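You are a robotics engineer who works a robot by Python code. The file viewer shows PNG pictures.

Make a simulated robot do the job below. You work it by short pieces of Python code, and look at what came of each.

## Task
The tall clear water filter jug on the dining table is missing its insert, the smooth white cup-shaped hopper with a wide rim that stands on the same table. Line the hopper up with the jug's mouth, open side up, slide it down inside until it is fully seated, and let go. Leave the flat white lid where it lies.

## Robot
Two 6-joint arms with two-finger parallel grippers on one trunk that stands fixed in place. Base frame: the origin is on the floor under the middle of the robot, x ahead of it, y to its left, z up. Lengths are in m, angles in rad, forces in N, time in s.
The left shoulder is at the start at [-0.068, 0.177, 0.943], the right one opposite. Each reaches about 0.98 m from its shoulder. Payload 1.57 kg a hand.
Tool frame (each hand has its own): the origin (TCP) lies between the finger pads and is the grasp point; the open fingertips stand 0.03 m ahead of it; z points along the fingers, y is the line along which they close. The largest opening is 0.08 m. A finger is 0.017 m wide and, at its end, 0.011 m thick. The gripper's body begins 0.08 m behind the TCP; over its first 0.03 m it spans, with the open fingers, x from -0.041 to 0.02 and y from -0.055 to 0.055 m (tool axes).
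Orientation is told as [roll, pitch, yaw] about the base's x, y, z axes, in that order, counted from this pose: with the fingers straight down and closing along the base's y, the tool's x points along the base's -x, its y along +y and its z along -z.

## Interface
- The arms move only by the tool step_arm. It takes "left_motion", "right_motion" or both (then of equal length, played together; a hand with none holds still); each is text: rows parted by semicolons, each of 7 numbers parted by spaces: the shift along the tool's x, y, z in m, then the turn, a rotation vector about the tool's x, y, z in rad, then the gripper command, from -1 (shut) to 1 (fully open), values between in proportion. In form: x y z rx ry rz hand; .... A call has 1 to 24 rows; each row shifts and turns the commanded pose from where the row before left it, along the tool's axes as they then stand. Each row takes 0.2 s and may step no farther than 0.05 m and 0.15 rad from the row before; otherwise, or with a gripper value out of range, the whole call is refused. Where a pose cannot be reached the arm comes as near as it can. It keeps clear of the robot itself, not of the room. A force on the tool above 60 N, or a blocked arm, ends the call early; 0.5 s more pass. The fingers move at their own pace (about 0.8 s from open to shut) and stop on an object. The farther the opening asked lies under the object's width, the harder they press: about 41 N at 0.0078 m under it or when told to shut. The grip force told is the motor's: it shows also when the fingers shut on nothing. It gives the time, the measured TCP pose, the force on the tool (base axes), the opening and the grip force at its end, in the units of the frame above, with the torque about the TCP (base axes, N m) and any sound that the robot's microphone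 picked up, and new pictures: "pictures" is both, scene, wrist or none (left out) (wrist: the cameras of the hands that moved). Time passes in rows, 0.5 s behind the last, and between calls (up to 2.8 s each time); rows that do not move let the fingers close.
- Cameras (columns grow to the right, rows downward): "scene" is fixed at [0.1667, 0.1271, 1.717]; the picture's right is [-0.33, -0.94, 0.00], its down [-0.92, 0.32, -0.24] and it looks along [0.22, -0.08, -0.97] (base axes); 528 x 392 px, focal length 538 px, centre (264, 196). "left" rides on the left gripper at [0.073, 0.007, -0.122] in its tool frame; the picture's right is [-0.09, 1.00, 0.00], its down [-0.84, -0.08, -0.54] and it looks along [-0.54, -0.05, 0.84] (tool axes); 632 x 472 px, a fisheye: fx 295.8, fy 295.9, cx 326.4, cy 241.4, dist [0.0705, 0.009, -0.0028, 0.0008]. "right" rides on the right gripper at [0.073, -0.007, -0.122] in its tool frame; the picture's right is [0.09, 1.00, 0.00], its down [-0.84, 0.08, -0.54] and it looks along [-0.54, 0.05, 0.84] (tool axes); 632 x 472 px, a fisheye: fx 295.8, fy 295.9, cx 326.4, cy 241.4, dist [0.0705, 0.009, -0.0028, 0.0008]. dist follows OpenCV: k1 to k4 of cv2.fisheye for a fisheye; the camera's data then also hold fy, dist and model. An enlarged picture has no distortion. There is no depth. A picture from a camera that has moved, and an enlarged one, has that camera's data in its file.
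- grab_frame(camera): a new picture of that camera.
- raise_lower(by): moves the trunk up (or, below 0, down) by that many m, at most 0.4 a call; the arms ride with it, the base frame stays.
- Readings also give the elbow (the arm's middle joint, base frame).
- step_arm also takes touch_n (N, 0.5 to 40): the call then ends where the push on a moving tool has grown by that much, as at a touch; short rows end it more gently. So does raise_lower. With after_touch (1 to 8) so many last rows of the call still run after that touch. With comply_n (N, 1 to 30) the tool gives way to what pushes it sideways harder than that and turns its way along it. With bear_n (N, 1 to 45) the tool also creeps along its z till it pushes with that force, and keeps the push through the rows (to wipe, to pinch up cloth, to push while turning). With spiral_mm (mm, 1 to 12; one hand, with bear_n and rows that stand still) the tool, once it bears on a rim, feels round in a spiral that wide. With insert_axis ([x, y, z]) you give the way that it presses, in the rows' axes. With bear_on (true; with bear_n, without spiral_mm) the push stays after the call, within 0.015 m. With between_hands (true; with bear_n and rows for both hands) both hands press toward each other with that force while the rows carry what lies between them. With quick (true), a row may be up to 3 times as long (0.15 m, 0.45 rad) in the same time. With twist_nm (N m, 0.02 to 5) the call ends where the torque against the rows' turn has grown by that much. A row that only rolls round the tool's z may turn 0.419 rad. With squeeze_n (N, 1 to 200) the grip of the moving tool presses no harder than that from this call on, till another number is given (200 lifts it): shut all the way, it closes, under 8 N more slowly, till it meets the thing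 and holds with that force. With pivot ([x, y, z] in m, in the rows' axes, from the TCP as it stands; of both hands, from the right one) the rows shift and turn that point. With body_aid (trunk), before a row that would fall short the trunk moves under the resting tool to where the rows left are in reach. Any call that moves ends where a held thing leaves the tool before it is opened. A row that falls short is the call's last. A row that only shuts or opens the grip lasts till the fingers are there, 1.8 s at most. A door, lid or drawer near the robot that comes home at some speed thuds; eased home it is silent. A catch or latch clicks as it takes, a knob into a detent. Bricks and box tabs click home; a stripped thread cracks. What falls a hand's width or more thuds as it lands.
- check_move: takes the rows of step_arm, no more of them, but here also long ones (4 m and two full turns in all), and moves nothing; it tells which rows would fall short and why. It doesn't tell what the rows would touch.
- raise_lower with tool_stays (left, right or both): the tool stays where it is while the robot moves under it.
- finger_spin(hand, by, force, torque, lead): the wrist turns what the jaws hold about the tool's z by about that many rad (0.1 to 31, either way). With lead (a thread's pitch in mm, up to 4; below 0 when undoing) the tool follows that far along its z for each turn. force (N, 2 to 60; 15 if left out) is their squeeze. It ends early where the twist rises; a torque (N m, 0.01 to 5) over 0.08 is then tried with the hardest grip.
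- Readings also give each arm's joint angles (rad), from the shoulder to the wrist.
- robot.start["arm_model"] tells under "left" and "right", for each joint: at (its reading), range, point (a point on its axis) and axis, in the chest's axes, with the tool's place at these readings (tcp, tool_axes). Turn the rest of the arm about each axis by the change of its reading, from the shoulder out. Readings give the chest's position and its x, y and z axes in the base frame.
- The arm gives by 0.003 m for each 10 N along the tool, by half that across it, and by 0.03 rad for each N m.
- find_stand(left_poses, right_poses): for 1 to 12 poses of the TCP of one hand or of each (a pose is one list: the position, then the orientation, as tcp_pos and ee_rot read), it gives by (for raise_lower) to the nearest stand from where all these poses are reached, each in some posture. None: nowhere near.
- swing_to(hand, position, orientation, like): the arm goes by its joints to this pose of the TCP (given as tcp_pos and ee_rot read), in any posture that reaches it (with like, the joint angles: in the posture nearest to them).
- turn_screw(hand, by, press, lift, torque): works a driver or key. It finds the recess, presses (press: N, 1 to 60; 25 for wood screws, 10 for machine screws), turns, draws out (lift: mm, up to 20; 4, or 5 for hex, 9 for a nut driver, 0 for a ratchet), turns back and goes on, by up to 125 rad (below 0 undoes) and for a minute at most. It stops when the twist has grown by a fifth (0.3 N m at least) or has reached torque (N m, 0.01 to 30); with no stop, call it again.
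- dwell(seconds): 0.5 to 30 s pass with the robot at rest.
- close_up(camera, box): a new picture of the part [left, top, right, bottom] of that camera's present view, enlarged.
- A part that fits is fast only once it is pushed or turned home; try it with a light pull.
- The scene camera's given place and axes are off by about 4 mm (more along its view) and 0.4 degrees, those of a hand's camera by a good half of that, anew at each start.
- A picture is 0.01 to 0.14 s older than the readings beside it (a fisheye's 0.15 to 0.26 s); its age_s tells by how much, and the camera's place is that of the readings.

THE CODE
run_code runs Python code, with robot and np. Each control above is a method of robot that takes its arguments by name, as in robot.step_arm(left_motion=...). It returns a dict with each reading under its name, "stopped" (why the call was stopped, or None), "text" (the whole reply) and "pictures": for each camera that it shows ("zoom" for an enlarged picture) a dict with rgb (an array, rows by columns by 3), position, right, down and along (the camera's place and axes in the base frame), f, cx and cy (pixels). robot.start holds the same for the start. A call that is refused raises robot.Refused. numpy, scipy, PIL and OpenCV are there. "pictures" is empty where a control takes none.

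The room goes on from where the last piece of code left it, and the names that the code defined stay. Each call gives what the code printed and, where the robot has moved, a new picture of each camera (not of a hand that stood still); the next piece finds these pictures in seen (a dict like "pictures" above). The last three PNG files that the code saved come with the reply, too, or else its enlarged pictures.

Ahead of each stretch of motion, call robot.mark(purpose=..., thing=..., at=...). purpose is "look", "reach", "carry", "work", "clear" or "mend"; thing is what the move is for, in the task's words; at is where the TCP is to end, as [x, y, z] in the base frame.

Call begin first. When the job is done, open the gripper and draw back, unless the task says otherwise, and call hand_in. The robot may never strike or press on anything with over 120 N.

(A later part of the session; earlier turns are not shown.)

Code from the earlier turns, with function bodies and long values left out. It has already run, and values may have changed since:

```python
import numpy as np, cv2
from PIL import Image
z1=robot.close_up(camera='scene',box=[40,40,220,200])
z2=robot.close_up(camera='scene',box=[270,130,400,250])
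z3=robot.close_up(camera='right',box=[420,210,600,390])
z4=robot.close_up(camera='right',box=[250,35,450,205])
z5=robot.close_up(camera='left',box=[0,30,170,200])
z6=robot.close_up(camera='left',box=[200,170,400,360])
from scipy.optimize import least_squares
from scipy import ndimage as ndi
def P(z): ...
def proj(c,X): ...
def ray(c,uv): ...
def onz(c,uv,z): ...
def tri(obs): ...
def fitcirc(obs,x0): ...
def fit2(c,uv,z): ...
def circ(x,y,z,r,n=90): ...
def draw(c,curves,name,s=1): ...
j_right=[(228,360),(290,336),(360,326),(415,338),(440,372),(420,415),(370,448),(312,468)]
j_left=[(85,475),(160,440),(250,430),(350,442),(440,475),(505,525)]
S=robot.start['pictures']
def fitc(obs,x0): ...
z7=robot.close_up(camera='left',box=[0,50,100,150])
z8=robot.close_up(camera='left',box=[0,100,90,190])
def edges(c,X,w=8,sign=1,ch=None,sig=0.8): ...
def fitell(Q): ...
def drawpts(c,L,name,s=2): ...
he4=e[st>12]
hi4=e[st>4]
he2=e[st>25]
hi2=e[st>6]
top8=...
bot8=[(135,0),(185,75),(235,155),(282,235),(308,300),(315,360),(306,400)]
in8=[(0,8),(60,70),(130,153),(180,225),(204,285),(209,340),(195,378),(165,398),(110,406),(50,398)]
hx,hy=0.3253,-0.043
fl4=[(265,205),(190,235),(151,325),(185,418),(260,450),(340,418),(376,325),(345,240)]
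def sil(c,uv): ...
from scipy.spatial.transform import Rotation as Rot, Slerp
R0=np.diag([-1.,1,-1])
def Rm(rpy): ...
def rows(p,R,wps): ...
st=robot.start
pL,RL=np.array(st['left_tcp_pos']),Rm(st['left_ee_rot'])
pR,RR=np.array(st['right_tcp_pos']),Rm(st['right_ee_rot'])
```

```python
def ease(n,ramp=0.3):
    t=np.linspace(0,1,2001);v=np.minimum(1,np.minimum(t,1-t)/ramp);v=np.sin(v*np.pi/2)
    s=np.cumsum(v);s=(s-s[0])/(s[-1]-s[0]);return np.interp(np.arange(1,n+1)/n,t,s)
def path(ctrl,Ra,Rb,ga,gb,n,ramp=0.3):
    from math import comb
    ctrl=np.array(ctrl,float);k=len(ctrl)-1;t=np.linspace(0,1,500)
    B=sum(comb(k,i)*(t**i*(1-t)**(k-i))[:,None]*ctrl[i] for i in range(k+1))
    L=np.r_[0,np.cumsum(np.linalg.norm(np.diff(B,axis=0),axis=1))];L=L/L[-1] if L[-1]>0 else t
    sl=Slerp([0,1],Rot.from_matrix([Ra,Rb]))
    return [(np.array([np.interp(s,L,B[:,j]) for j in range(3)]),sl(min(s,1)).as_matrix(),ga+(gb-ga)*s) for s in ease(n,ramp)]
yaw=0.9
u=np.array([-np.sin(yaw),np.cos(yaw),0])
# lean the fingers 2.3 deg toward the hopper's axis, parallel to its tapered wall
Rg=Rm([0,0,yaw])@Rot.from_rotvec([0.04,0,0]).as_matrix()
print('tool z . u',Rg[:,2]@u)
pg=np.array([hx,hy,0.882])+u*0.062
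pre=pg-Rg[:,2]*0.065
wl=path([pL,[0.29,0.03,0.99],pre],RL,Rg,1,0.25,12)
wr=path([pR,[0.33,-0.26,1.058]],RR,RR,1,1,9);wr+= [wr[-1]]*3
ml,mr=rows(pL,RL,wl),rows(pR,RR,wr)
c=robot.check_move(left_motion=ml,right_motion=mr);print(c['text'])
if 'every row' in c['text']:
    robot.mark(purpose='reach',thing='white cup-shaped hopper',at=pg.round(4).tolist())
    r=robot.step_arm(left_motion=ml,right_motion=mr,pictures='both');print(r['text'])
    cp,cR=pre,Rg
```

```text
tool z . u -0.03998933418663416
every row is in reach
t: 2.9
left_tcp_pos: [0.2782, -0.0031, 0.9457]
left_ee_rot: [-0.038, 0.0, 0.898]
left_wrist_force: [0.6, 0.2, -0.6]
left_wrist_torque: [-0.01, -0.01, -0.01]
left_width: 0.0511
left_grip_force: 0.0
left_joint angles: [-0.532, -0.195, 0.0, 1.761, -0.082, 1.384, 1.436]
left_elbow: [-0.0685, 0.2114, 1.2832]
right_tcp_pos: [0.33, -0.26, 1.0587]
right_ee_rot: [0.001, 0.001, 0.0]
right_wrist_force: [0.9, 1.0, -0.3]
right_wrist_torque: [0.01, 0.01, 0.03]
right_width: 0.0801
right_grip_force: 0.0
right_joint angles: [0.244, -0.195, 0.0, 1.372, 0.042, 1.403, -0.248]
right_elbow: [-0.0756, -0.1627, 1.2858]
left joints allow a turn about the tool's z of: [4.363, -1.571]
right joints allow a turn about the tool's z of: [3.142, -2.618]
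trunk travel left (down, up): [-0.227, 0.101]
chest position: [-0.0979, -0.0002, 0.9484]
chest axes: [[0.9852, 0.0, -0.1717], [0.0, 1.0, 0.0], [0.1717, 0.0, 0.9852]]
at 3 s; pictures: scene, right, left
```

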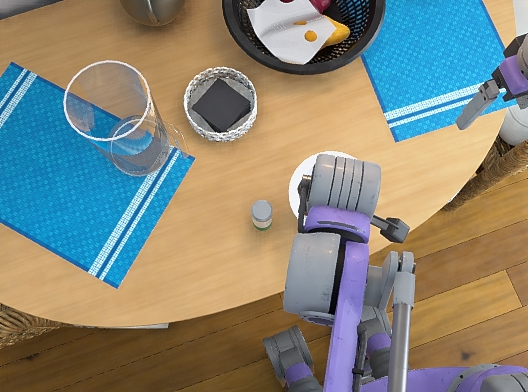

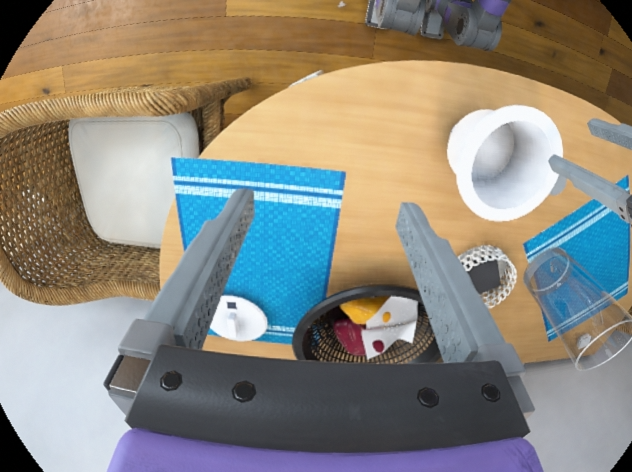

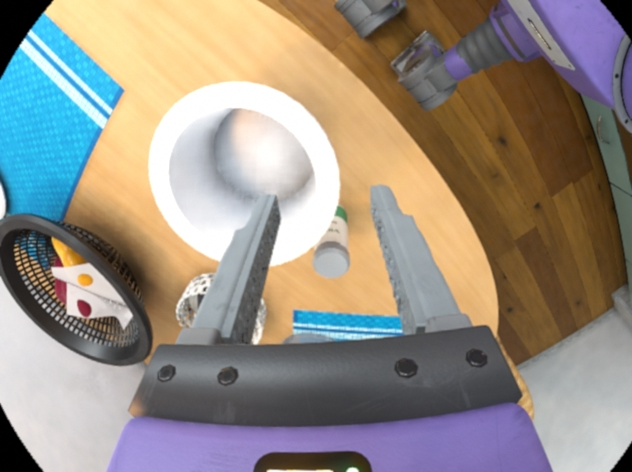

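```python
s1=seen
a1=robot.close_up(camera='left',box=[135,65,355,285])
a2=robot.close_up(camera='scene',box=[50,50,200,190])
a3=robot.close_up(camera='right',box=[510,240,632,380])
a4=robot.close_up(camera='right',box=[435,95,575,230])
a5=robot.close_up(camera='scene',box=[58,55,160,148])
e,st_=edges(s1['left'],circ(hx,hy,0.882,0.0705,120),w=8);heL=e[st_>15];print('hop left',[fitell(onz(s1['left'],heL,z)) for z in (0.878,0.882,0.886)])
e,st_=edges(P(a5),circ(0.5512,0.24,0.975,0.0643,120),w=6);je5=e[st_>12];print('jug scene',fitell(onz(P(a5),je5,0.975)))
draw(P(a4),[circ(hx,hy,0.882,0.0705),circ(hx,hy,0.882,0.054),circ(hx,hy,0.79,0.052)],'a.png')
draw(P(a3),[circ(0.5512,0.24,0.975,0.0643),circ(0.5512,0.24,0.747,0.057)],'b.png')
draw(P(a2),[circ(0.5512,0.24,0.975,0.0643),circ(0.5512,0.24,0.747,0.057)],'c.png',2)
```

```text
hop left [{'c': array([ 0.3267, -0.0457]), 'r': np.float64(0.0712), 'amp': np.float64(0.0003), 'ang': np.float64(-3.7), 'mad': np.float64(0.16)}, {'c': array([ 0.3245, -0.0458]), 'r': np.float64(0.0697), 'amp': np.float64(0.0002), 'ang': np.float64(-3.7), 'mad': np.float64(0.15)}, {'c': array([ 0.3223, -0.046 ]), 'r': np.float64(0.0682), 'amp': np.float64(0.0002), 'ang': np.float64(-3.7), 'mad': np.float64(0.15)}]
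jug scene {'c': array([0.5513, 0.2398]), 'r': np.float64(0.0641), 'amp': np.float64(0.0001), 'ang': np.float64(-7.7), 'mad': np.float64(0.17)}
at 3 s; pictures: a.png, b.png, c.png
```

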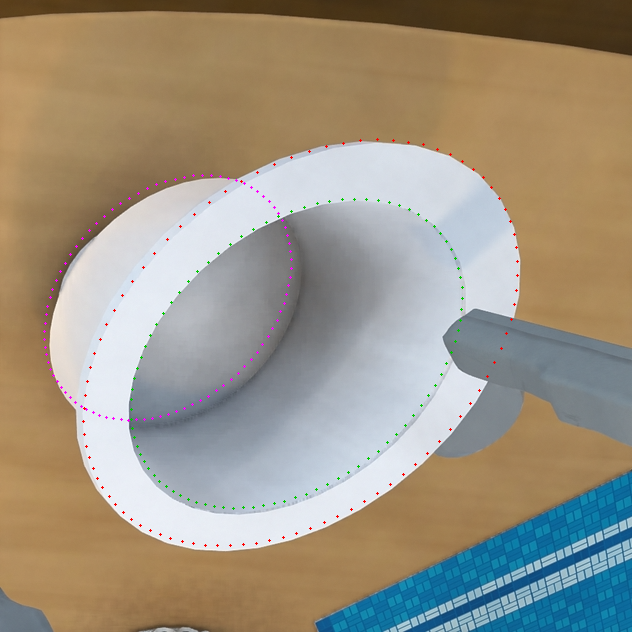

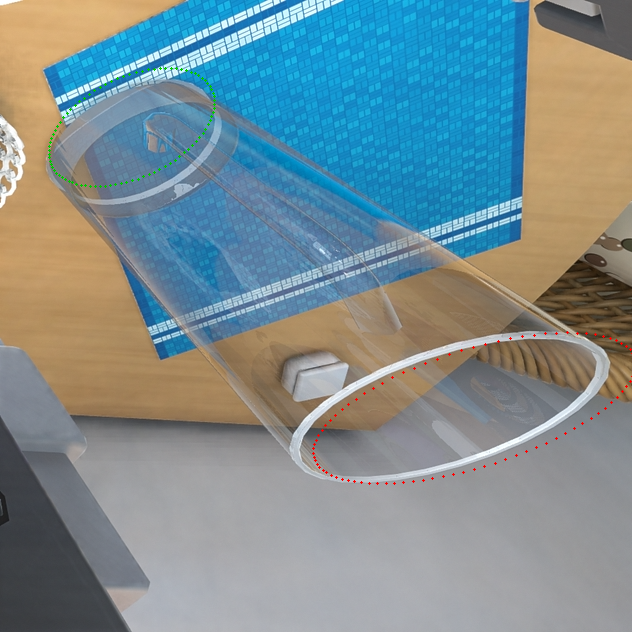

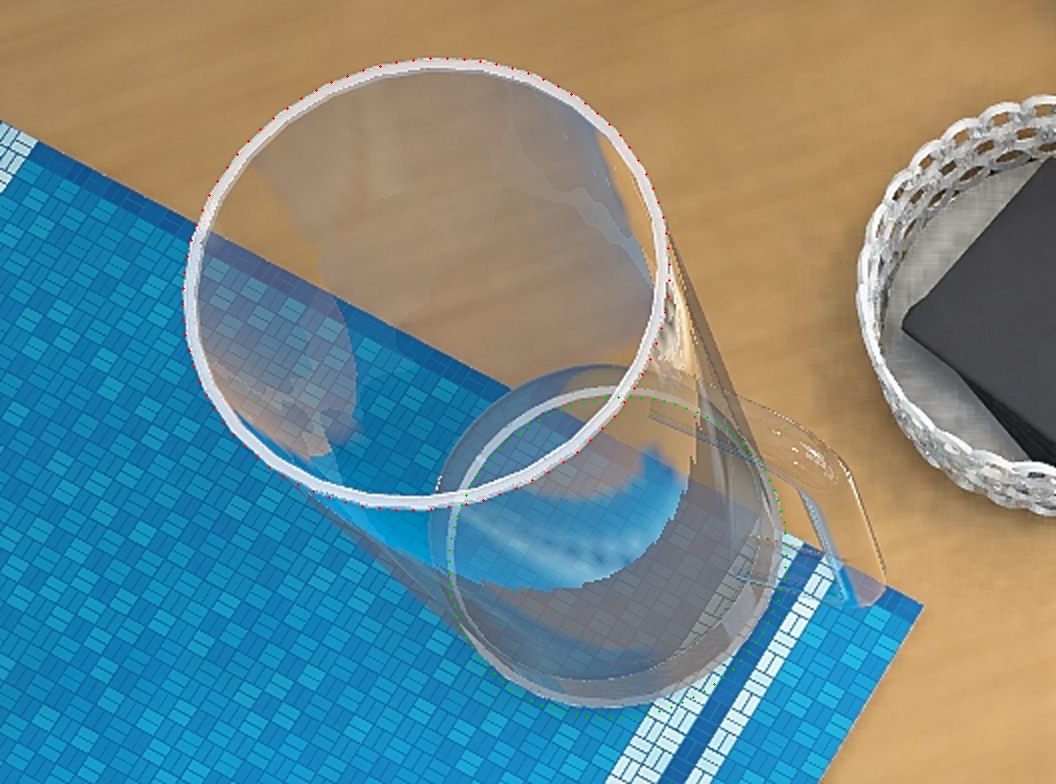

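```python
def ridge(c,X,w=10,sig=2.0,thr=8):
    g=c['rgb'].astype(float).min(2);g=ndi.gaussian_filter(g,sig)-ndi.gaussian_filter(g,sig*3)
    q=proj(c,X);t=np.gradient(q,axis=0);n=np.c_[t[:,1],-t[:,0]];n/=np.linalg.norm(n,axis=1)[:,None]
    s=np.arange(-w,w+.01,0.25);out=[]
    for p,nn in zip(q,n):
        pts=p+s[:,None]*nn
        if pts.min()<1 or pts[:,0].max()>g.shape[1]-2 or pts[:,1].max()>g.shape[0]-2: continue
        v=ndi.map_coordinates(g,[pts[:,1],pts[:,0]],order=3,prefilter=False);i=v.argmax()
        if 0<i<len(s)-1 and v[i]>thr: out.append(pts[i])
    return np.array(out)
jS=ridge(P(a5),circ(0.5513,0.2398,0.975,0.0627),6)
c3,_=fit2(P(a3),[(296,450),(320,410),(400,366),(480,343),(560,337),(604,362),(570,410),(480,455),(400,476),(330,478)],0.97)
jR2=ridge(P(a3),circ(c3[0],c3[1],0.97,c3[2]),7)
c3,_=fit2(P(z3),j_right,0.97);jR1=ridge(P(z3),circ(c3[0],c3[1],0.97,c3[2]-0.002),8);jR1=jR1[(jR1[:,0]>320)|((jR1[:,1]<360)&(jR1[:,0]>240))]
c3,_=fit2(P(z6),j_left,0.97);jL1=ridge(P(z6),circ(c3[0],c3[1],0.97,c3[2]-0.002,150),12,3);jL1=jL1[(jL1[:,0]>95)&(jL1[:,1]<515)&(jL1[:,0]<495)]
e,st_=edges(P(a1),circ(0.3245,-0.0458,0.882,0.0697,120),w=8);heL1=e[st_>15]
c3,_=fit2(P(a4),[(128,420),(150,345),(220,255),(300,208),(380,200),(440,232),(466,295),(420,430),(340,490),(240,514),(160,488)],0.882)
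e,st_=edges(P(a4),circ(c3[0],c3[1],0.882,c3[2],100),w=5,sign=-1);hiR2=e[st_>5]
c3,_=fit2(P(z8),in8,0.882);e,st_=edges(P(z8),circ(c3[0],c3[1],0.882,c3[2],100),w=7,sign=-1);hiL0=e[st_>10]
def mosaic(items,name):
    ims=[]
    for c,L in items:
        drawpts(c,L,'t.png',1);ims.append(np.array(Image.open('t.png').resize((480,480))))
    while len(ims)%3: ims.append(ims[0]*0)
    Image.fromarray(np.vstack([np.hstack(ims[i:i+3]) for i in range(0,len(ims),3)])).save(name)
    import os;os.remove('t.png')
mosaic([(P(a3),[jR2]),(P(z3),[jR1]),(P(z6),[jL1]),(P(a1),[heL1]),(P(a4),[hiR2]),(P(z8),[hiL0])],'a.png')
def corr(c,e):
    M=np.c_[c['right'],c['down'],c['along']];M2=M@Rot.from_rotvec(e[3:]).as_matrix()
    d=dict(c);d['position']=c['position']+M@e[:3];d['right'],d['down'],d['along']=M2.T;return d
def cres(c,uv,x,y,z,r):
    uv=np.array(uv,float)
    f=lambda q:np.hypot(*(onz(c,q,z)[:,:2]-[x,y]).T)-r
    d=f(uv);g=np.hypot(f(uv+[.5,0])-d,f(uv+[0,.5])-d)*2
    return d/g
cobs=[('s',P(a5),jS,'j'),('r',P(a3),jR2,'j'),('r',P(z3),jR1,'j'),('l',P(z6),jL1,'j'),
      ('s',P(z2),he2,'ho'),('s',P(z2),hi2,'hi'),('r',P(z4),he4,'ho'),('r',P(z4),hi4,'hi'),('r',P(a4),hiR2,'hi'),('l',P(a1),heL1,'ho'),('l',P(z8),hiL0,'hi')]
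pobs=[[('s',P(z1),(424,288)),('s',P(a2),(461.5,302)),('r',P(z3),(32,100)),('l',P(z6),(109,93)),('r',P(a3),(43,66)),('r',P(a4),(316,621))],
      [('s',S['scene'],(118,289)),('r',S['right'],(565,146)),('l',S['left'],(383,20))],
      [('s',P(z2),(25,261)),('r',P(z4),(531,426)),('l',P(z5),(350,475))]]
X0=[tri([(c,uv) for k,c,uv in o])[0] for o in pobs]
def unpack(p): return dict(s=p[0:6],r=p[6:12],l=p[12:18])
def res(p,show=False):
    E=unpack(p);j=p[18:22];h=p[22:27];out=[]
    out+= [E['s']/[.004,.004,.008,.007,.007,.007],E['r']/([.0025]*3+[.004]*3),E['l']/([.0025]*3+[.004]*3)]
    for k,c,uv,t in cobs:
        a=j if t=='j' else [*h[:3],h[3] if t=='ho' else h[4]]
        d=cres(corr(c,E[k]),uv,*a);out.append(np.clip(d,-30,30)/1.0*np.sqrt(6/len(d)))
        if show: print(k,t,len(d),np.round(np.median(np.abs(d)),2))
    for i,o in enumerate(pobs):
        for k,c,uv in o:
            d=proj(corr(c,E[k]),p[27+3*i:30+3*i])[0]-uv;out.append(d/1.5)
            if show: print(i,k,d.round(1))
    return np.concatenate(out)
p0=np.r_[np.zeros(18),0.553,0.24,0.971,0.063,hx,hy,0.882,0.0705,0.054,np.ravel(X0)]
sol=least_squares(res,p0,x_scale=0.003,loss='soft_l1');res(sol.x,True)
sd=np.sqrt(np.diag(np.linalg.inv(sol.jac.T@sol.jac)))
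np.set_printoptions(suppress=True,precision=4)
E=unpack(sol.x);print(E);print('jug',sol.x[18:22],sd[18:22]);print('hop',sol.x[22:27],sd[22:27]);print(sol.x[27:])
```

```text
s j 90 0.46
r j 90 0.64
r j 48 0.53
l j 38 0.41
s ho 112 0.29
s hi 112 0.19
r ho 120 0.24
r hi 96 0.31
r hi 77 0.29
l ho 109 0.6
l hi 40 0.25
0 s [-0.1  0.6]
0 s [-0.7 -0.2]
0 r [-0.9 -0.9]
0 l [-0.1 -1. ]
0 r [0.4 3. ]
0 r [-0.5  0.7]
1 s [-1.2 -0.5]
1 r [-0.1 -0.5]
1 l [-0.4 -0.1]
2 s [0.8 3. ]
2 r [0.  1.3]
2 l [0.1 0.2]
{'s': array([ 0.0037, -0.0006, -0.0146,  0.0006, -0.0043,  0.0035]), 'r': array([-0.0064, -0.0028,  0.0034, -0.0048,  0.0077, -0.0006]), 'l': array([-0.0015,  0.0008, -0.0024,  0.0024,  0.0015,  0.0008])}
jug [0.5619 0.2435 0.967  0.0645] [0.0006 0.0007 0.003  0.0002]
hop [ 0.3269 -0.0467  0.8799  0.0712  0.055 ] [0.0008 0.0007 0.0029 0.0002 0.0001]
[0.5064 0.1496 0.7414 0.3165 0.3596 0.7416 0.3453 0.0688 0.8387]
at 3 s; pictures: a.png
```

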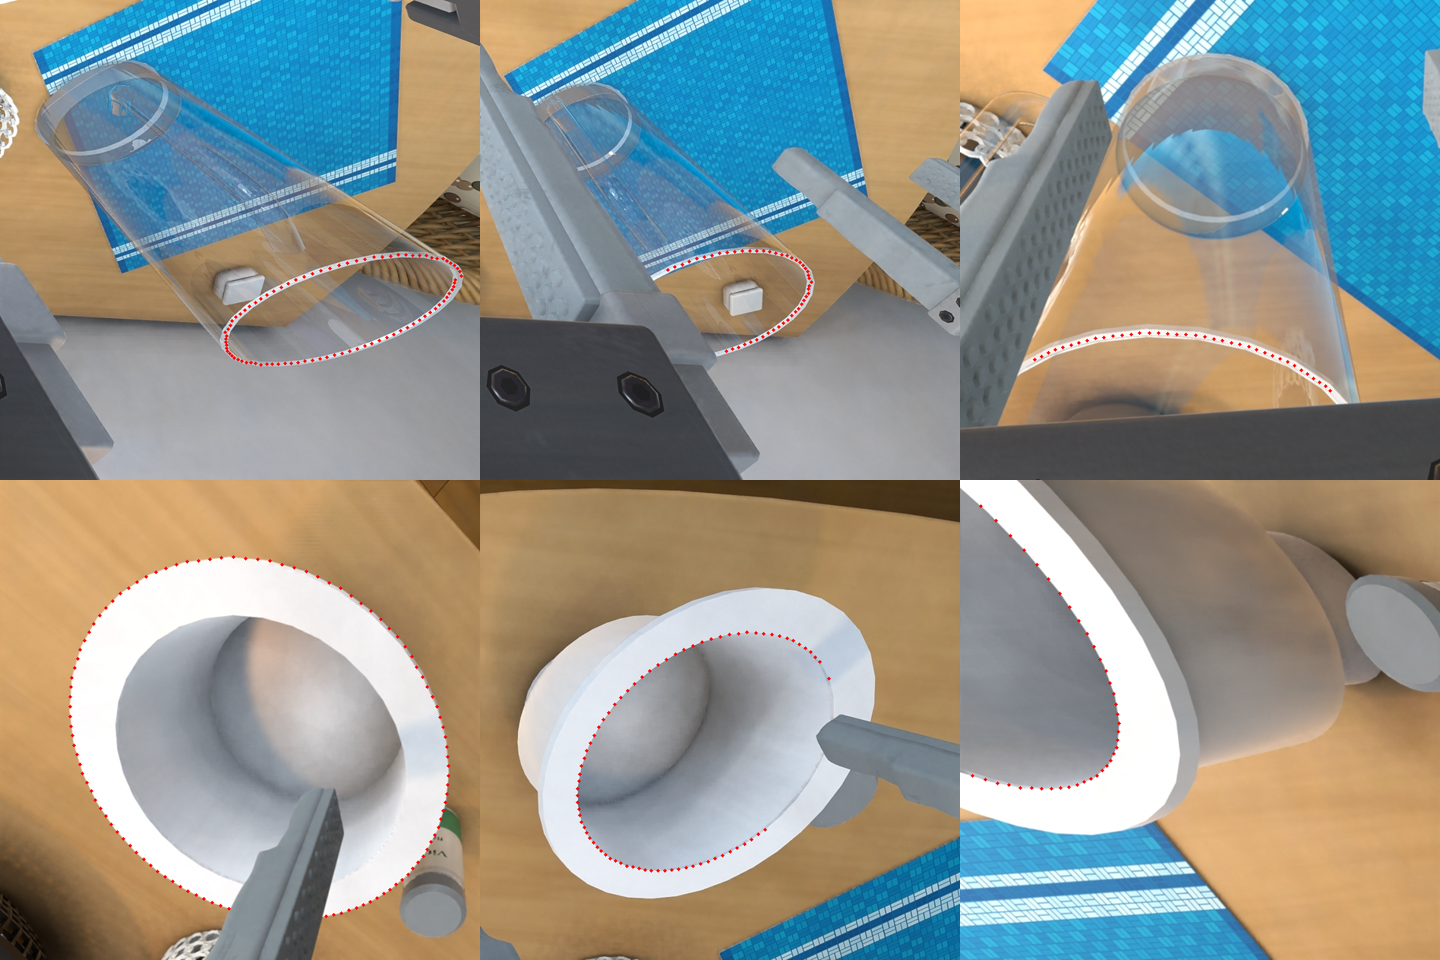

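```python
JUG=sol.x[18:22].copy();HOP=sol.x[22:27].copy()
pg=np.array([HOP[0],HOP[1],0.882])+u*0.063
w=path([cp,pg],Rg,Rg,0.25,0.25,5)
w+=[(pg,Rg,-0.2),(pg,Rg,-1)]
robot.mark(purpose='reach',thing='white cup-shaped hopper',at=pg.round(4).tolist())
r=robot.step_arm(left_motion=rows(cp,cR,w),pictures='both');print(r['text'])
cp,cR=pg,Rg
r_g=r
b1=robot.close_up(camera='left',box=[60,90,360,390])
b2=robot.close_up(camera='right',box=[435,95,595,230])
```

```text
t: 5.1
left_tcp_pos: [0.2811, -0.0085, 0.8822]
left_ee_rot: [-0.045, 0.002, 0.899]
left_wrist_force: [1.2, -0.2, 1.4]
left_mean force: [0.49, -0.22, 0.8]
left_wrist_torque: [-0.22, -0.24, 0.02]
left_width: 0.0185
left_grip_force: 40.8
left_joint angles: [-0.524, -0.101, 0.0, 1.979, -0.08, 1.375, 1.428]
left_elbow: [-0.0389, 0.1933, 1.2849]
right_tcp_pos: [0.33, -0.26, 1.0587]
right_ee_rot: [0.001, 0.001, 0.0]
right_wrist_force: [-0.9, 0.5, -0.6]
right_mean force: [0.02, -0.08, -0.26]
right_wrist_torque: [0.01, 0.0, 0.0]
right_width: 0.0801
right_grip_force: 0.1
right_joint angles: [0.244, -0.194, 0.0, 1.372, 0.042, 1.403, -0.248]
right_elbow: [-0.0756, -0.1627, 1.2858]
left joints allow a turn about the tool's z of: [4.363, -1.571]
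trunk travel left (down, up): [-0.227, 0.101]
chest position: [-0.098, -0.0002, 0.9484]
chest axes: [[0.9852, 0.0, -0.1716], [0.0, 1.0, 0.0], [0.1716, 0.0, 0.9852]]
at 5 s; pictures: scene, left, 037_zoom.png, 038_zoom.png
```

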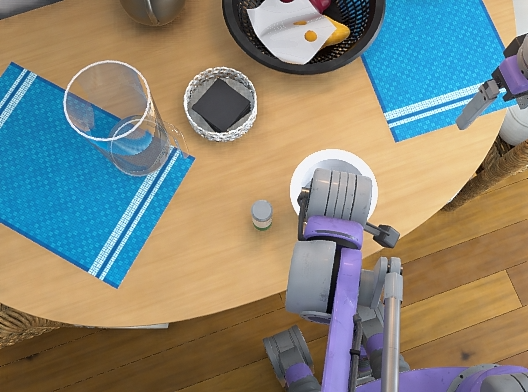

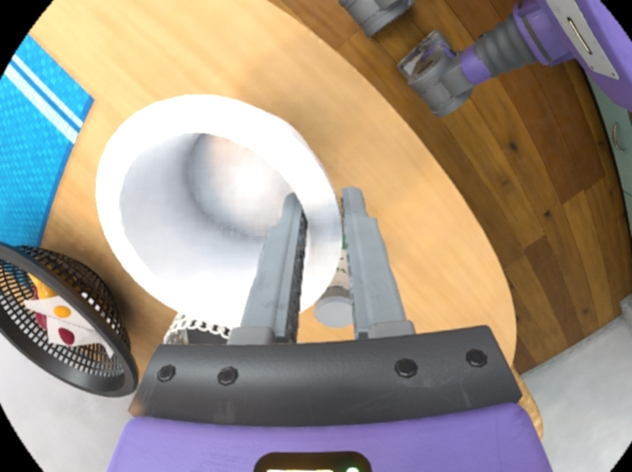

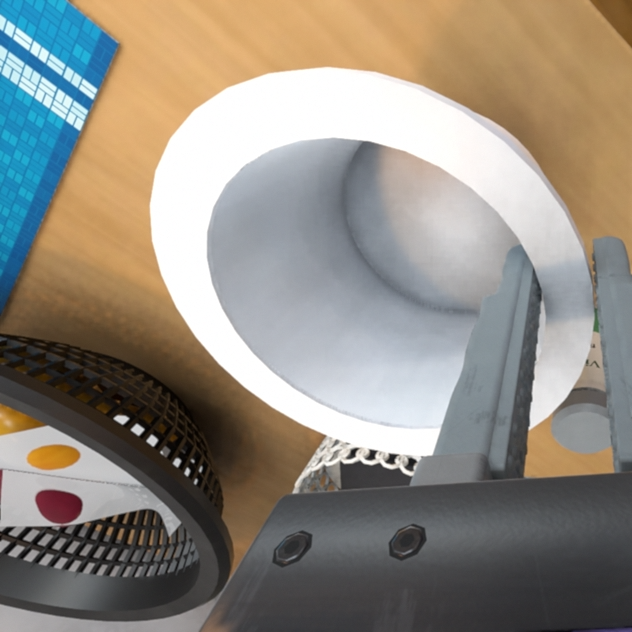

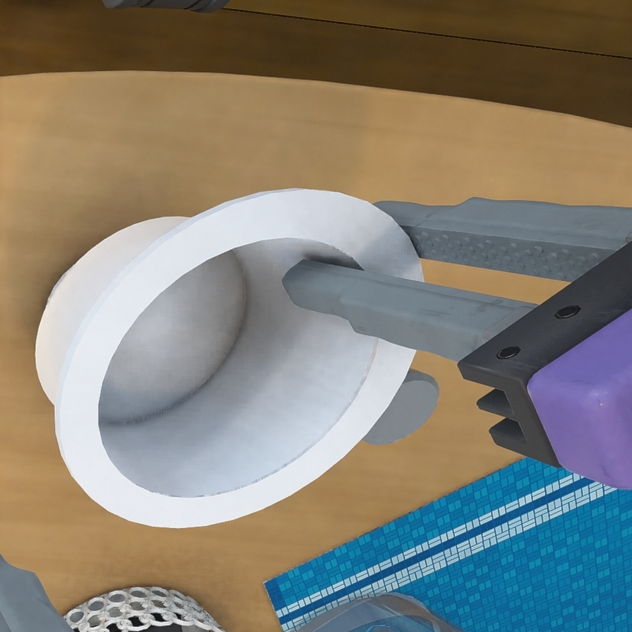

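```python
p1=cp+[0.012,0.012,0.15]
w=path([cp,cp+[0,0,0.09],p1],Rg,Rg,-1,-1,8,0.4)
robot.mark(purpose='carry',thing='white cup-shaped hopper',at=p1.round(4).tolist())
r=robot.step_arm(left_motion=rows(cp,cR,w),pictures='both');print(r['text'])
cp=p1;r_l=r
b1=robot.close_up(camera='left',box=[70,80,360,370])
b2=robot.grab_frame(camera='right')
Image.fromarray(b2['pictures']['right']['rgb']).save('a.png')
b3=robot.close_up(camera='scene',box=[260,110,400,240])
Image.fromarray(P(b1)['rgb']).save('b.png');Image.fromarray(P(b3)['rgb']).save('c.png')
```

```text
t: 7.2
left_tcp_pos: [0.2932, 0.0048, 1.0323]
left_ee_rot: [-0.035, 0.001, 0.898]
left_wrist_force: [-0.1, 0.0, -2.6]
left_wrist_torque: [0.07, 0.06, 0.0]
left_width: 0.0186
left_grip_force: 41.5
left_joint angles: [-0.513, -0.222, 0.0, 1.475, -0.079, 1.386, 1.415]
left_elbow: [-0.074, 0.2134, 1.2843]
right_tcp_pos: [0.3301, -0.26, 1.0587]
right_ee_rot: [0.001, 0.001, 0.0]
right_wrist_force: [0.3, 0.2, 0.0]
right_wrist_torque: [0.01, 0.03, -0.01]
right_width: 0.0801
right_grip_force: 0.2
right_joint angles: [0.244, -0.194, 0.0, 1.372, 0.042, 1.403, -0.248]
right_elbow: [-0.0756, -0.1627, 1.2858]
left joints allow a turn about the tool's z of: [4.363, -1.571]
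trunk travel left (down, up): [-0.227, 0.101]
chest position: [-0.0979, -0.0003, 0.9484]
chest axes: [[0.9851, 0.0, -0.1717], [0.0, 1.0, 0.0001], [0.1717, -0.0001, 0.9851]]
at 7 s; pictures: scene, left, a.png, b.png, c.png
```

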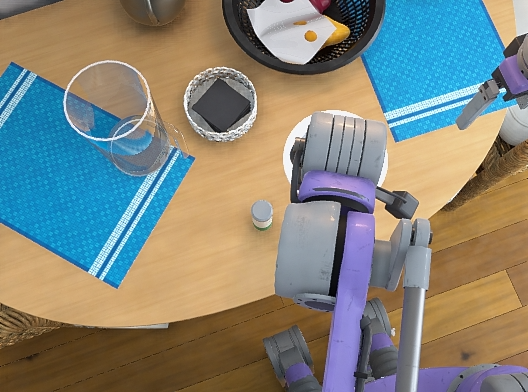

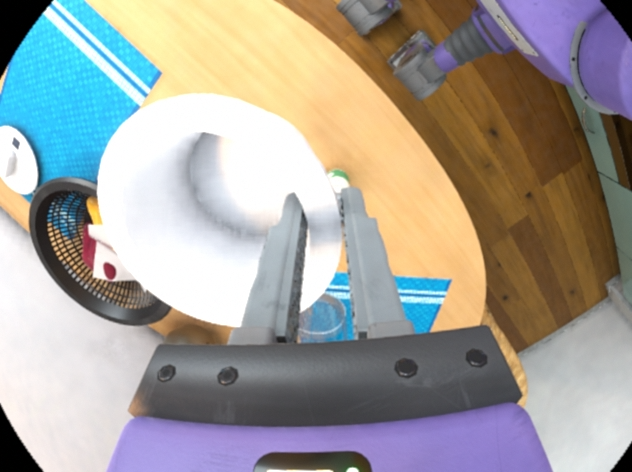

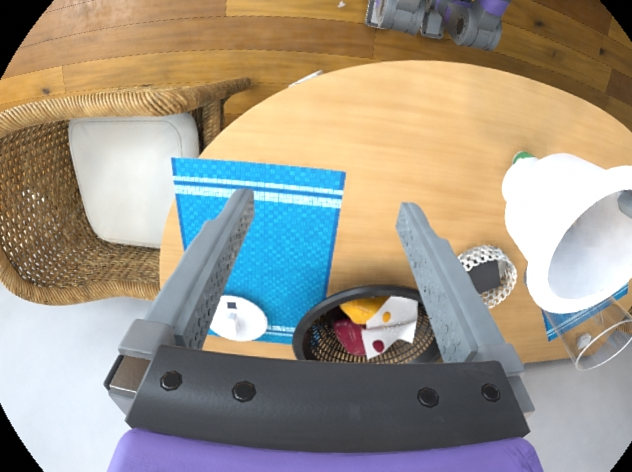

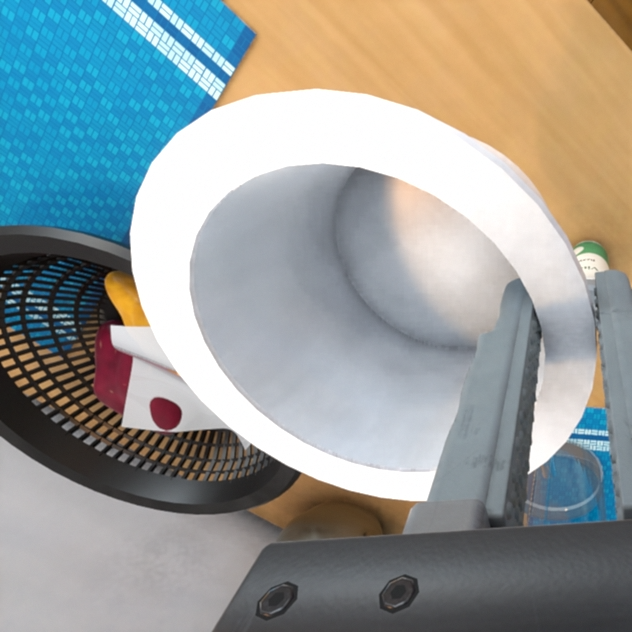

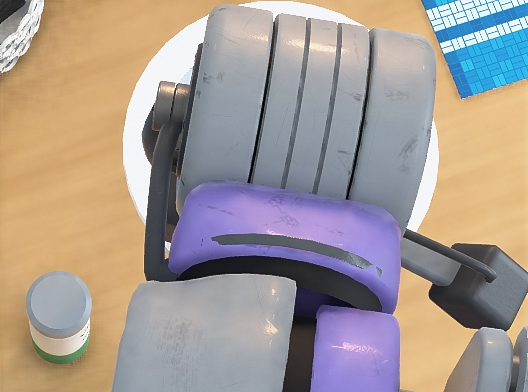

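```python
b4=robot.close_up(camera='right',box=[490,140,632,320])
# floor circle from the standing views
flo=[('r',P(z4),fl4),('s',P(z2),[(235,155),(190,167),(160,198),(290,171),(320,205),(332,250),(322,287)]),('r',P(a4),[(300,262),(290,318),(250,378),(200,414),(150,429)])]
sf=least_squares(lambda p:np.concatenate([cres(corr(c,E[k]),uv,HOP[0],HOP[1],p[0],p[1]) for k,c,uv in flo]),[0.8,0.05],x_scale=0.01);print(sf.x,sf.fun.round(1))
FD,FR=HOP[2]-sf.x[0],sf.x[1]
def hc(p,depth,rad,n=120):
    R=Rot.from_rotvec([p[3],p[4],0]).as_matrix();return circ(0,0,-depth,rad,n)@R.T+p[:3]
def hres(c,uv,p,depth,rad):
    R=Rot.from_rotvec([p[3],p[4],0]).as_matrix();d=dict(c);d['position']=R.T@(c['position']-p[:3])
    for k in ('right','down','along'): d[k]=R.T@c[k]
    return cres(d,uv,0,0,-depth,rad)
cL=corr(P(b1),E['l'])
o=[(130,240),(150,168),(215,108),(315,89),(400,105),(150,328),(210,412),(300,472),(400,501),(595,350),(570,440)]
i_=[(191,275),(218,198),(320,163),(400,180),(470,222),(215,355),(290,435),(380,469)]
f_=[(335,232),(345,187),(350,285),(400,332),(455,349)]
def fith(obs,p0):
    s=least_squares(lambda p:np.concatenate([hres(c,uv,p,d,rr) for c,uv,d,rr in obs]),p0,x_scale=[.003]*3+[.03]*2,loss='soft_l1');return s.x,np.median(np.abs(s.fun))
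ph,m=fith([(cL,o,0,HOP[3]),(cL,i_,0,HOP[4]),(cL,f_,FD,FR)],[0.342,-0.035,1.03,0,0]);print(ph,m)
e,s_=edges(cL,hc(ph,0,HOP[3]),w=5);eo=e[(s_>15)&~((e[:,0]>425)&(e[:,1]<330))&~((e[:,0]>420)&(e[:,0]<535))]
e,s_=edges(cL,hc(ph,0,HOP[4]),w=5,sign=-1);ei=e[(s_>8)&(e[:,0]<425)]
ph,m=fith([(cL,eo,0,HOP[3]),(cL,ei,0,HOP[4]),(cL,f_*4,FD,FR)],ph);print(ph,m)
print('rim only',fith([(cL,eo,0,HOP[3]),(cL,ei,0,HOP[4])],ph))
def model(p): return [hc(p,0,HOP[3]),hc(p,0,HOP[4]),hc(p,FD,FR),hc(p,FD+0.004,FR+0.003),hc(p,0.1385,0.031)]
draw(cL,model(ph)[:3],'a.png');draw(corr(P(b4),E['r']),model(ph),'b.png');draw(corr(P(b3),E['s']),model(ph)[:2],'c.png')
```

```text
[0.7996 0.0499] [-0.7 -0.4 -1.3 -0.1 -0.   2.4  1.1  1.4 -2.2 -1.7 -2.3 -1.3 -1.   1.5
  2.  -0.9 -1.1 -0.   1.3  3. ]
[ 0.343  -0.0358  1.0291  0.0297  0.0175] 0.9700899501850142
[ 0.343  -0.0356  1.0289  0.0219  0.0175] 0.28274230118565996
rim only (array([ 0.3429, -0.0356,  1.0289,  0.0199,  0.0172]), np.float64(0.27532674084236014))
at 7 s; pictures: a.png, b.png, c.png
```

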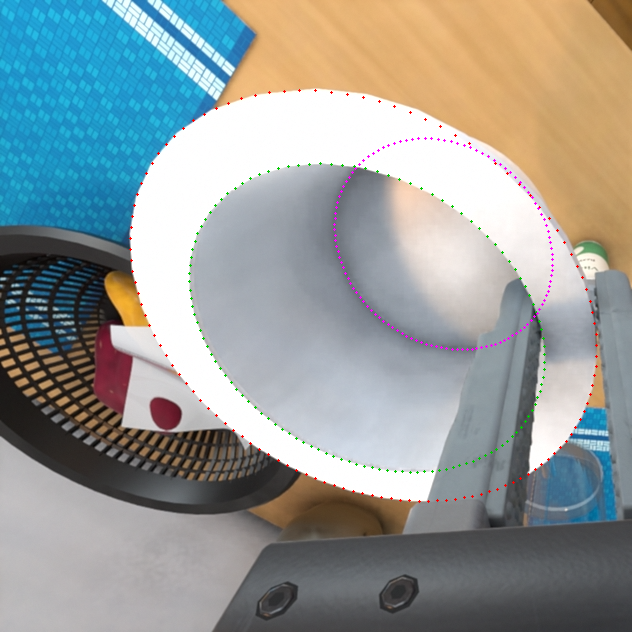

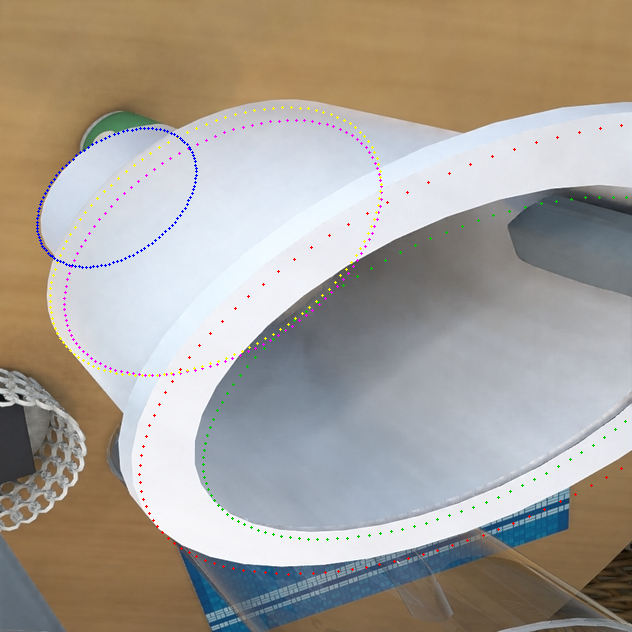

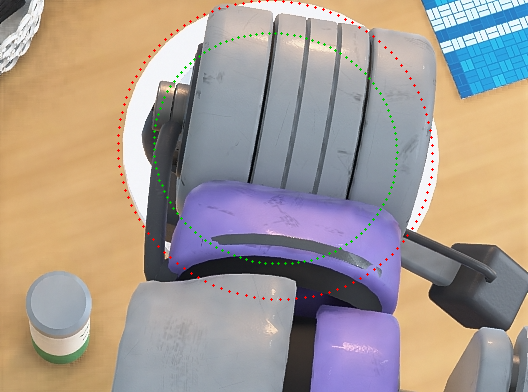

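```python
pm,Rme=np.array(r_l['left_tcp_pos']),Rm(r_l['left_ee_rot'])
Rh=Rot.from_rotvec([ph[3],ph[4],0]).as_matrix()
off=Rh.T@(ph[:3]-pm);print('off',off,'cmd-meas',cp-pm)
Rc=Rh.T@Rme
p2=np.array([JUG[0],JUG[1],JUG[2]+0.1385+0.022])-off
w=path([pm,pm+[0.03,0.05,0.11],p2+[-0.10,-0.12,0.015],p2],Rme,Rc,-1,-1,15,0.35)
ml=rows(pm,Rme,w)
for q,_,_ in w: print(q,round(np.hypot(*((q+off)[:2]-JUG[:2])),3),round((q+off)[2]-0.1385-JUG[2],3))
c=robot.check_move(left_motion=ml);print(c['text'])
if 'every row' in c['text']:
    robot.mark(purpose='carry',thing='white cup-shaped hopper',at=p2.round(4).tolist())
    r=robot.step_arm(left_motion=ml,pictures='both');print(r['text']);r_h=r
    cp,cR=p2,Rc
    d1=robot.close_up(camera='left',box=[70,60,380,370])
    d2=robot.close_up(camera='scene',box=[0,0,200,170])
    d3=robot.grab_frame(camera='right')
    Image.fromarray(P(d1)['rgb']).save('a.png');Image.fromarray(P(d2)['rgb']).save('b.png');Image.fromarray(d3['pictures']['right']['rgb']).save('c.png')
    print(p2,Rot.from_matrix(Rc@R0).as_euler('xyz'))
```

```text
off [ 0.0498 -0.0405 -0.0016] cmd-meas [-0.0037 -0.0003 -0.0003]
[0.2945 0.007  1.0369] 0.352 -0.07
[0.2988 0.0137 1.0497] 0.344 -0.057
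[0.3069 0.026  1.0683] 0.33 -0.039
[0.3198 0.0442 1.0886] 0.307 -0.019
[0.337  0.0674 1.1064] 0.279 -0.001
[0.3567 0.0931 1.1195] 0.246 0.012
[0.3777 0.1198 1.128 ] 0.212 0.021
[0.3993 0.1468 1.133 ] 0.178 0.026
[0.4213 0.1739 1.1354] 0.143 0.028
[0.4434 0.201  1.1358] 0.108 0.029
[0.465  0.2272 1.1347] 0.074 0.028
[0.4842 0.2504 1.1329] 0.044 0.026
[0.4992 0.2685 1.131 ] 0.02 0.024
[0.5088 0.2801 1.1296] 0.005 0.022
[0.5121 0.284  1.1291] 0.0 0.022
every row is in reach
t: 10.6
left_tcp_pos: [0.5097, 0.2842, 1.128]
left_ee_rot: [-0.065, 0.004, 0.904]
left_wrist_force: [0.6, 0.0, -1.5]
left_wrist_torque: [0.06, 0.1, 0.03]
left_width: 0.0186
left_grip_force: 41.1
left_joint angles: [0.237, 0.438, 0.0, 0.949, 0.098, 1.365, 0.653]
left_elbow: [0.1237, 0.2111, 1.226]
right_tcp_pos: [0.3301, -0.2599, 1.0587]
right_ee_rot: [0.001, 0.001, 0.0]
right_wrist_force: [0.3, 0.2, -0.8]
right_wrist_torque: [-0.01, 0.0, 0.03]
right_width: 0.0801
right_grip_force: 0.1
right_joint angles: [0.244, -0.195, 0.0, 1.372, 0.042, 1.403, -0.248]
right_elbow: [-0.0756, -0.1627, 1.2858]
left joints allow a turn about the tool's z of: [3.665, -2.269]
trunk travel left (down, up): [-0.227, 0.101]
chest position: [-0.0979, -0.0002, 0.9484]
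chest axes: [[0.9851, 0.0, -0.1717], [0.0, 1.0, 0.0], [0.1717, 0.0, 0.9851]]
[0.5121 0.284  1.1291] [-0.0623  0.0072  0.8979]
at 11 s; pictures: scene, left, a.png, b.png, c.png
```

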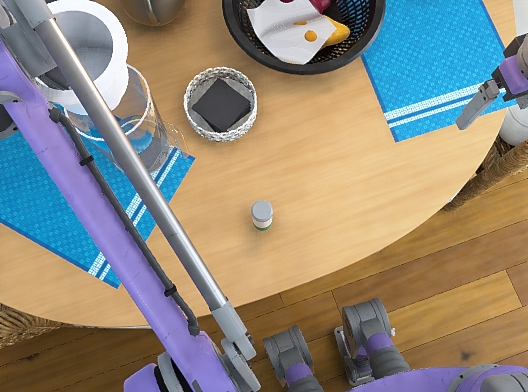

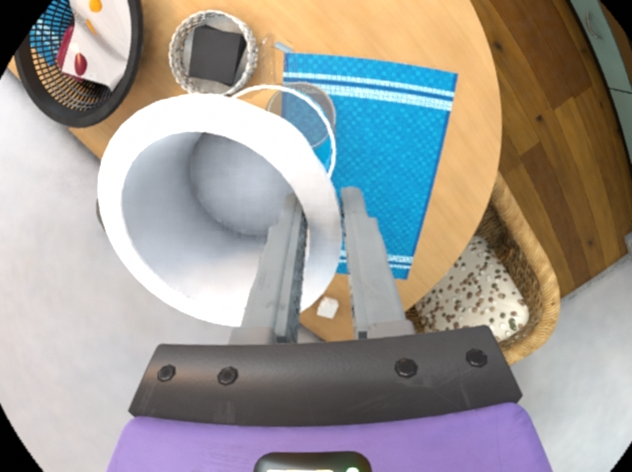

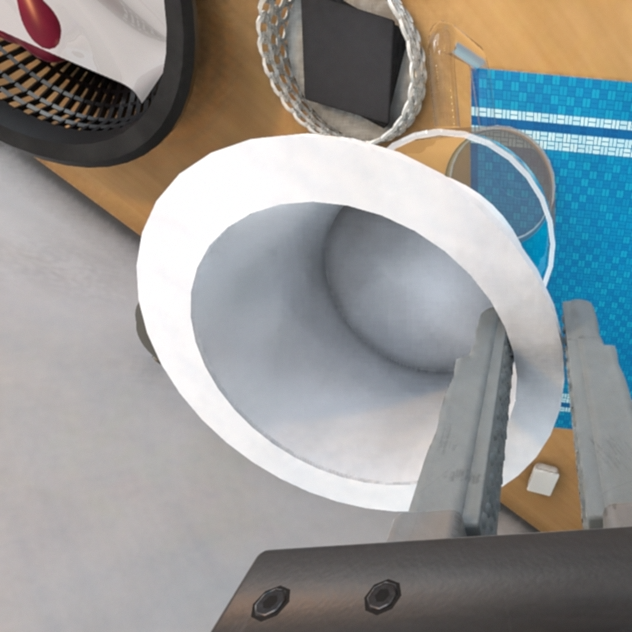

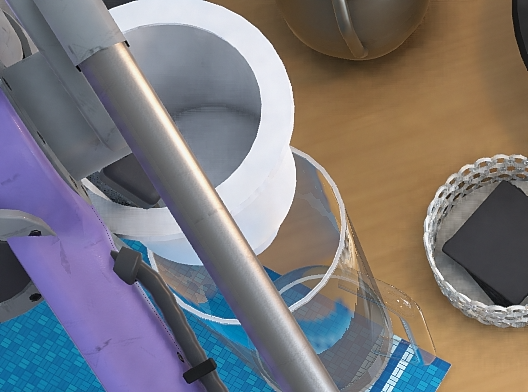

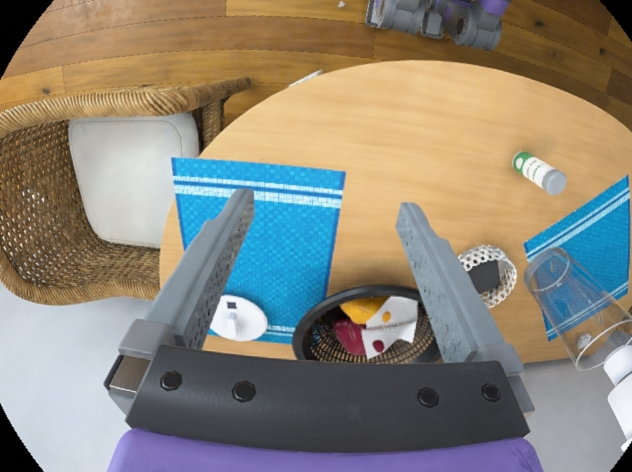

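```python
d4=robot.close_up(camera='left',box=[220,65,360,205])
d5=robot.close_up(camera='right',box=[560,300,632,440])
d6=robot.close_up(camera='scene',box=[20,0,170,145])
cL=corr(P(d1),E['l']);cJ=corr(P(d4),E['l']);cS=corr(P(d6),E['s'])
pm=np.array(r_h['left_tcp_pos']);ph2=np.r_[pm+off,0,0]
for it in range(2):
    e,s_=edges(cL,hc(ph2,0,HOP[3]),w=5);eo2=e[(s_>12)&(e[:,0]<380)]
    e,s_=edges(cL,hc(ph2,0,HOP[4]),w=5,sign=-1);ei2=e[(s_>8)&((e[:,0]<400)|(e[:,1]<295))]
    ph2,m=fith([(cL,eo2,0,HOP[3]),(cL,ei2,0,HOP[4])],ph2)
print('hopper by left',ph2,m)
jL2=ridge(cJ,circ(*JUG,120),12,2.5,5)
inside=hres(cJ,jL2,ph2,0.003,HOP[3])<14;jL2=jL2[~inside]
print('jug by left',fit2(cJ,jL2,JUG[2]), least_squares(lambda p:cres(cJ,jL2,*p,JUG[2],JUG[3]),JUG[:2],x_scale=.003,loss='soft_l1').x)
e,s_=edges(cS,hc(ph2,0,HOP[3]),w=9);eoS=e[(s_>20)&(e[:,0]>200)&(e[:,1]<160)]
e,s_=edges(cS,hc(ph2,0,HOP[4]),w=9,sign=-1);eiS=e[(s_>10)&(e[:,0]>200)&(e[:,1]<190)]
print('hopper by scene',least_squares(lambda p:np.r_[cres(cS,eoS,*p,ph2[2],HOP[3]),cres(cS,eiS,*p,ph2[2],HOP[4])],JUG[:2],x_scale=.003,loss='soft_l1').x)
draw(cJ,[circ(*JUG),hc(ph2,0,HOP[3])],'a.png');draw(cS,model(ph2)+[circ(*JUG)],'b.png',2);draw(corr(P(d5),E['r']),model(ph2)+[circ(*JUG)],'c.png')
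```

```text
hopper by left [ 0.5598  0.2447  1.1255  0.001  -0.0014] 0.18692328717016282
jug by left (array([0.565 , 0.2427, 0.0655]), np.float64(0.4204676235670265)) [0.5638 0.2424]
hopper by scene [0.56   0.2451]
at 11 s; pictures: a.png, b.png, c.png
```

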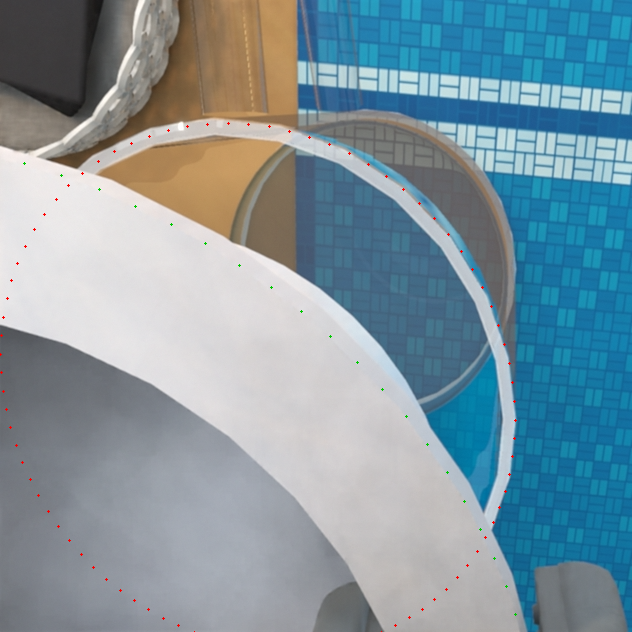

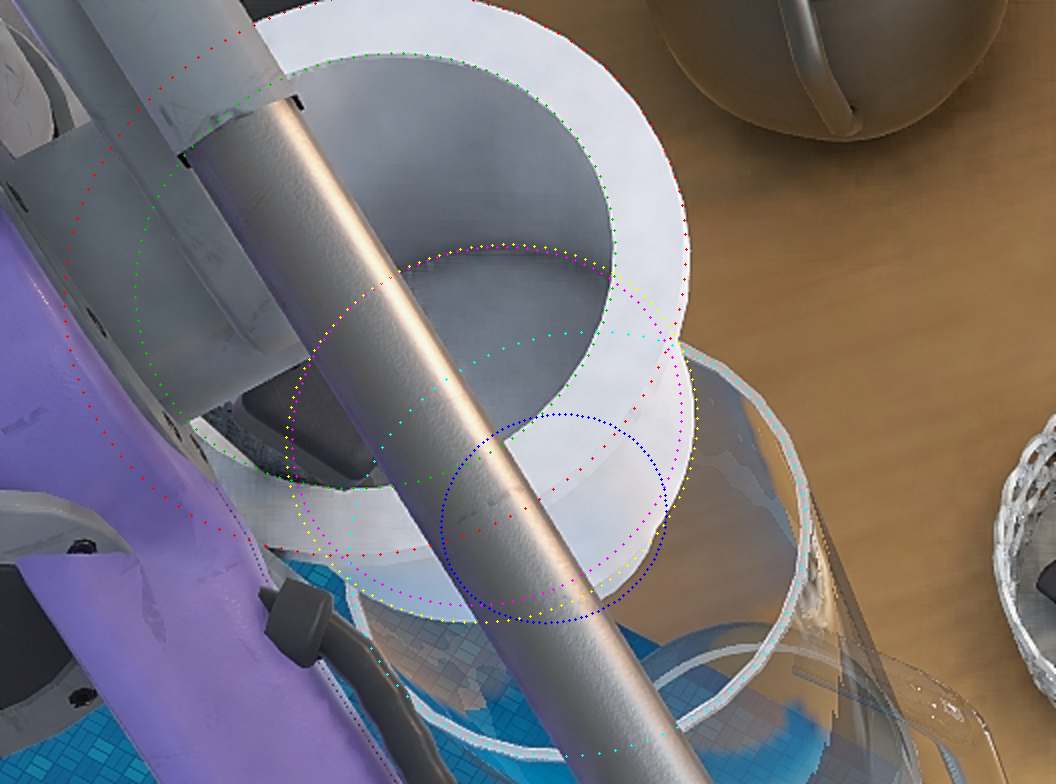

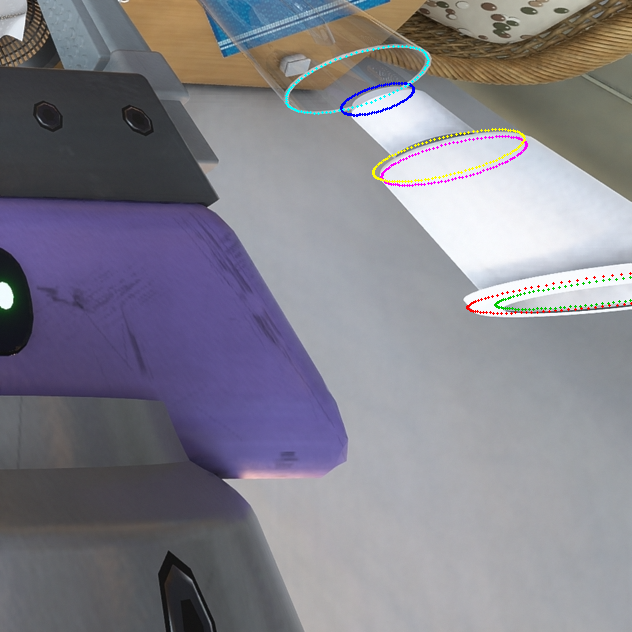

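```python
p3=cp+[0.002,-0.0018,-0.128]
w=path([cp,cp+[0.002,-0.0018,-0.03],p3],cR,cR,-1,-1,11,0.35)
robot.mark(purpose='carry',thing='white cup-shaped hopper',at=(p3-[0,0,0.026]).round(4).tolist())
r=robot.step_arm(left_motion=rows(cp,cR,w),pictures='both');print(r['text']);cp=p3
e1=robot.close_up(camera='left',box=[70,50,380,360]);e2=robot.close_up(camera='scene',box=[35,30,185,160]);e3=robot.close_up(camera='right',box=[540,270,632,400])
cL=corr(P(e1),E['l']);cS=corr(P(e2),E['s'])
ph3=np.r_[np.array(r['left_tcp_pos'])+off,0,0]
for it in range(2):
    e,s_=edges(cL,hc(ph3,0,HOP[3]),w=5);eo2=e[(s_>12)&(e[:,0]<380)]
    e,s_=edges(cL,hc(ph3,0,HOP[4]),w=5,sign=-1);ei2=e[(s_>8)&((e[:,0]<400)|(e[:,1]<295))]
    ph3,m=fith([(cL,eo2,0,HOP[3]),(cL,ei2,0,HOP[4])],ph3)
print(ph3,m)
draw(cL,model(ph3)[:3]+[circ(*JUG)],'a.png');draw(cS,model(ph3)[:2]+[circ(*JUG)],'b.png',2);draw(corr(P(e3),E['r']),[],'c.png')
```

```text
t: 13.1
left_tcp_pos: [0.5113, 0.2826, 0.9988]
left_ee_rot: [-0.065, 0.004, 0.904]
left_wrist_force: [-0.4, 0.0, -1.1]
left_wrist_torque: [0.07, 0.08, 0.01]
left_width: 0.0186
left_grip_force: 40.4
left_joint angles: [0.223, 0.337, 0.0, 1.424, 0.094, 1.365, 0.668]
left_elbow: [0.0943, 0.2009, 1.2439]
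right_tcp_pos: [0.3301, -0.2599, 1.0587]
right_ee_rot: [0.001, 0.001, 0.0]
right_wrist_force: [-0.4, -0.2, 0.1]
right_wrist_torque: [-0.03, 0.02, 0.0]
right_width: 0.0801
right_grip_force: 0.1
right_joint angles: [0.244, -0.194, 0.0, 1.372, 0.042, 1.403, -0.248]
right_elbow: [-0.0756, -0.1627, 1.2858]
left joints allow a turn about the tool's z of: [3.665, -2.269]
trunk travel left (down, up): [-0.227, 0.101]
chest position: [-0.0979, -0.0001, 0.9484]
chest axes: [[0.9851, 0.0, -0.1717], [0.0, 1.0, -0.0001], [0.1717, 0.0001, 0.9851]]
[ 0.5622  0.2426  0.9988 -0.0006 -0.    ] 0.1511325583721902
at 13 s; pictures: scene, left, a.png, b.png, c.png
```

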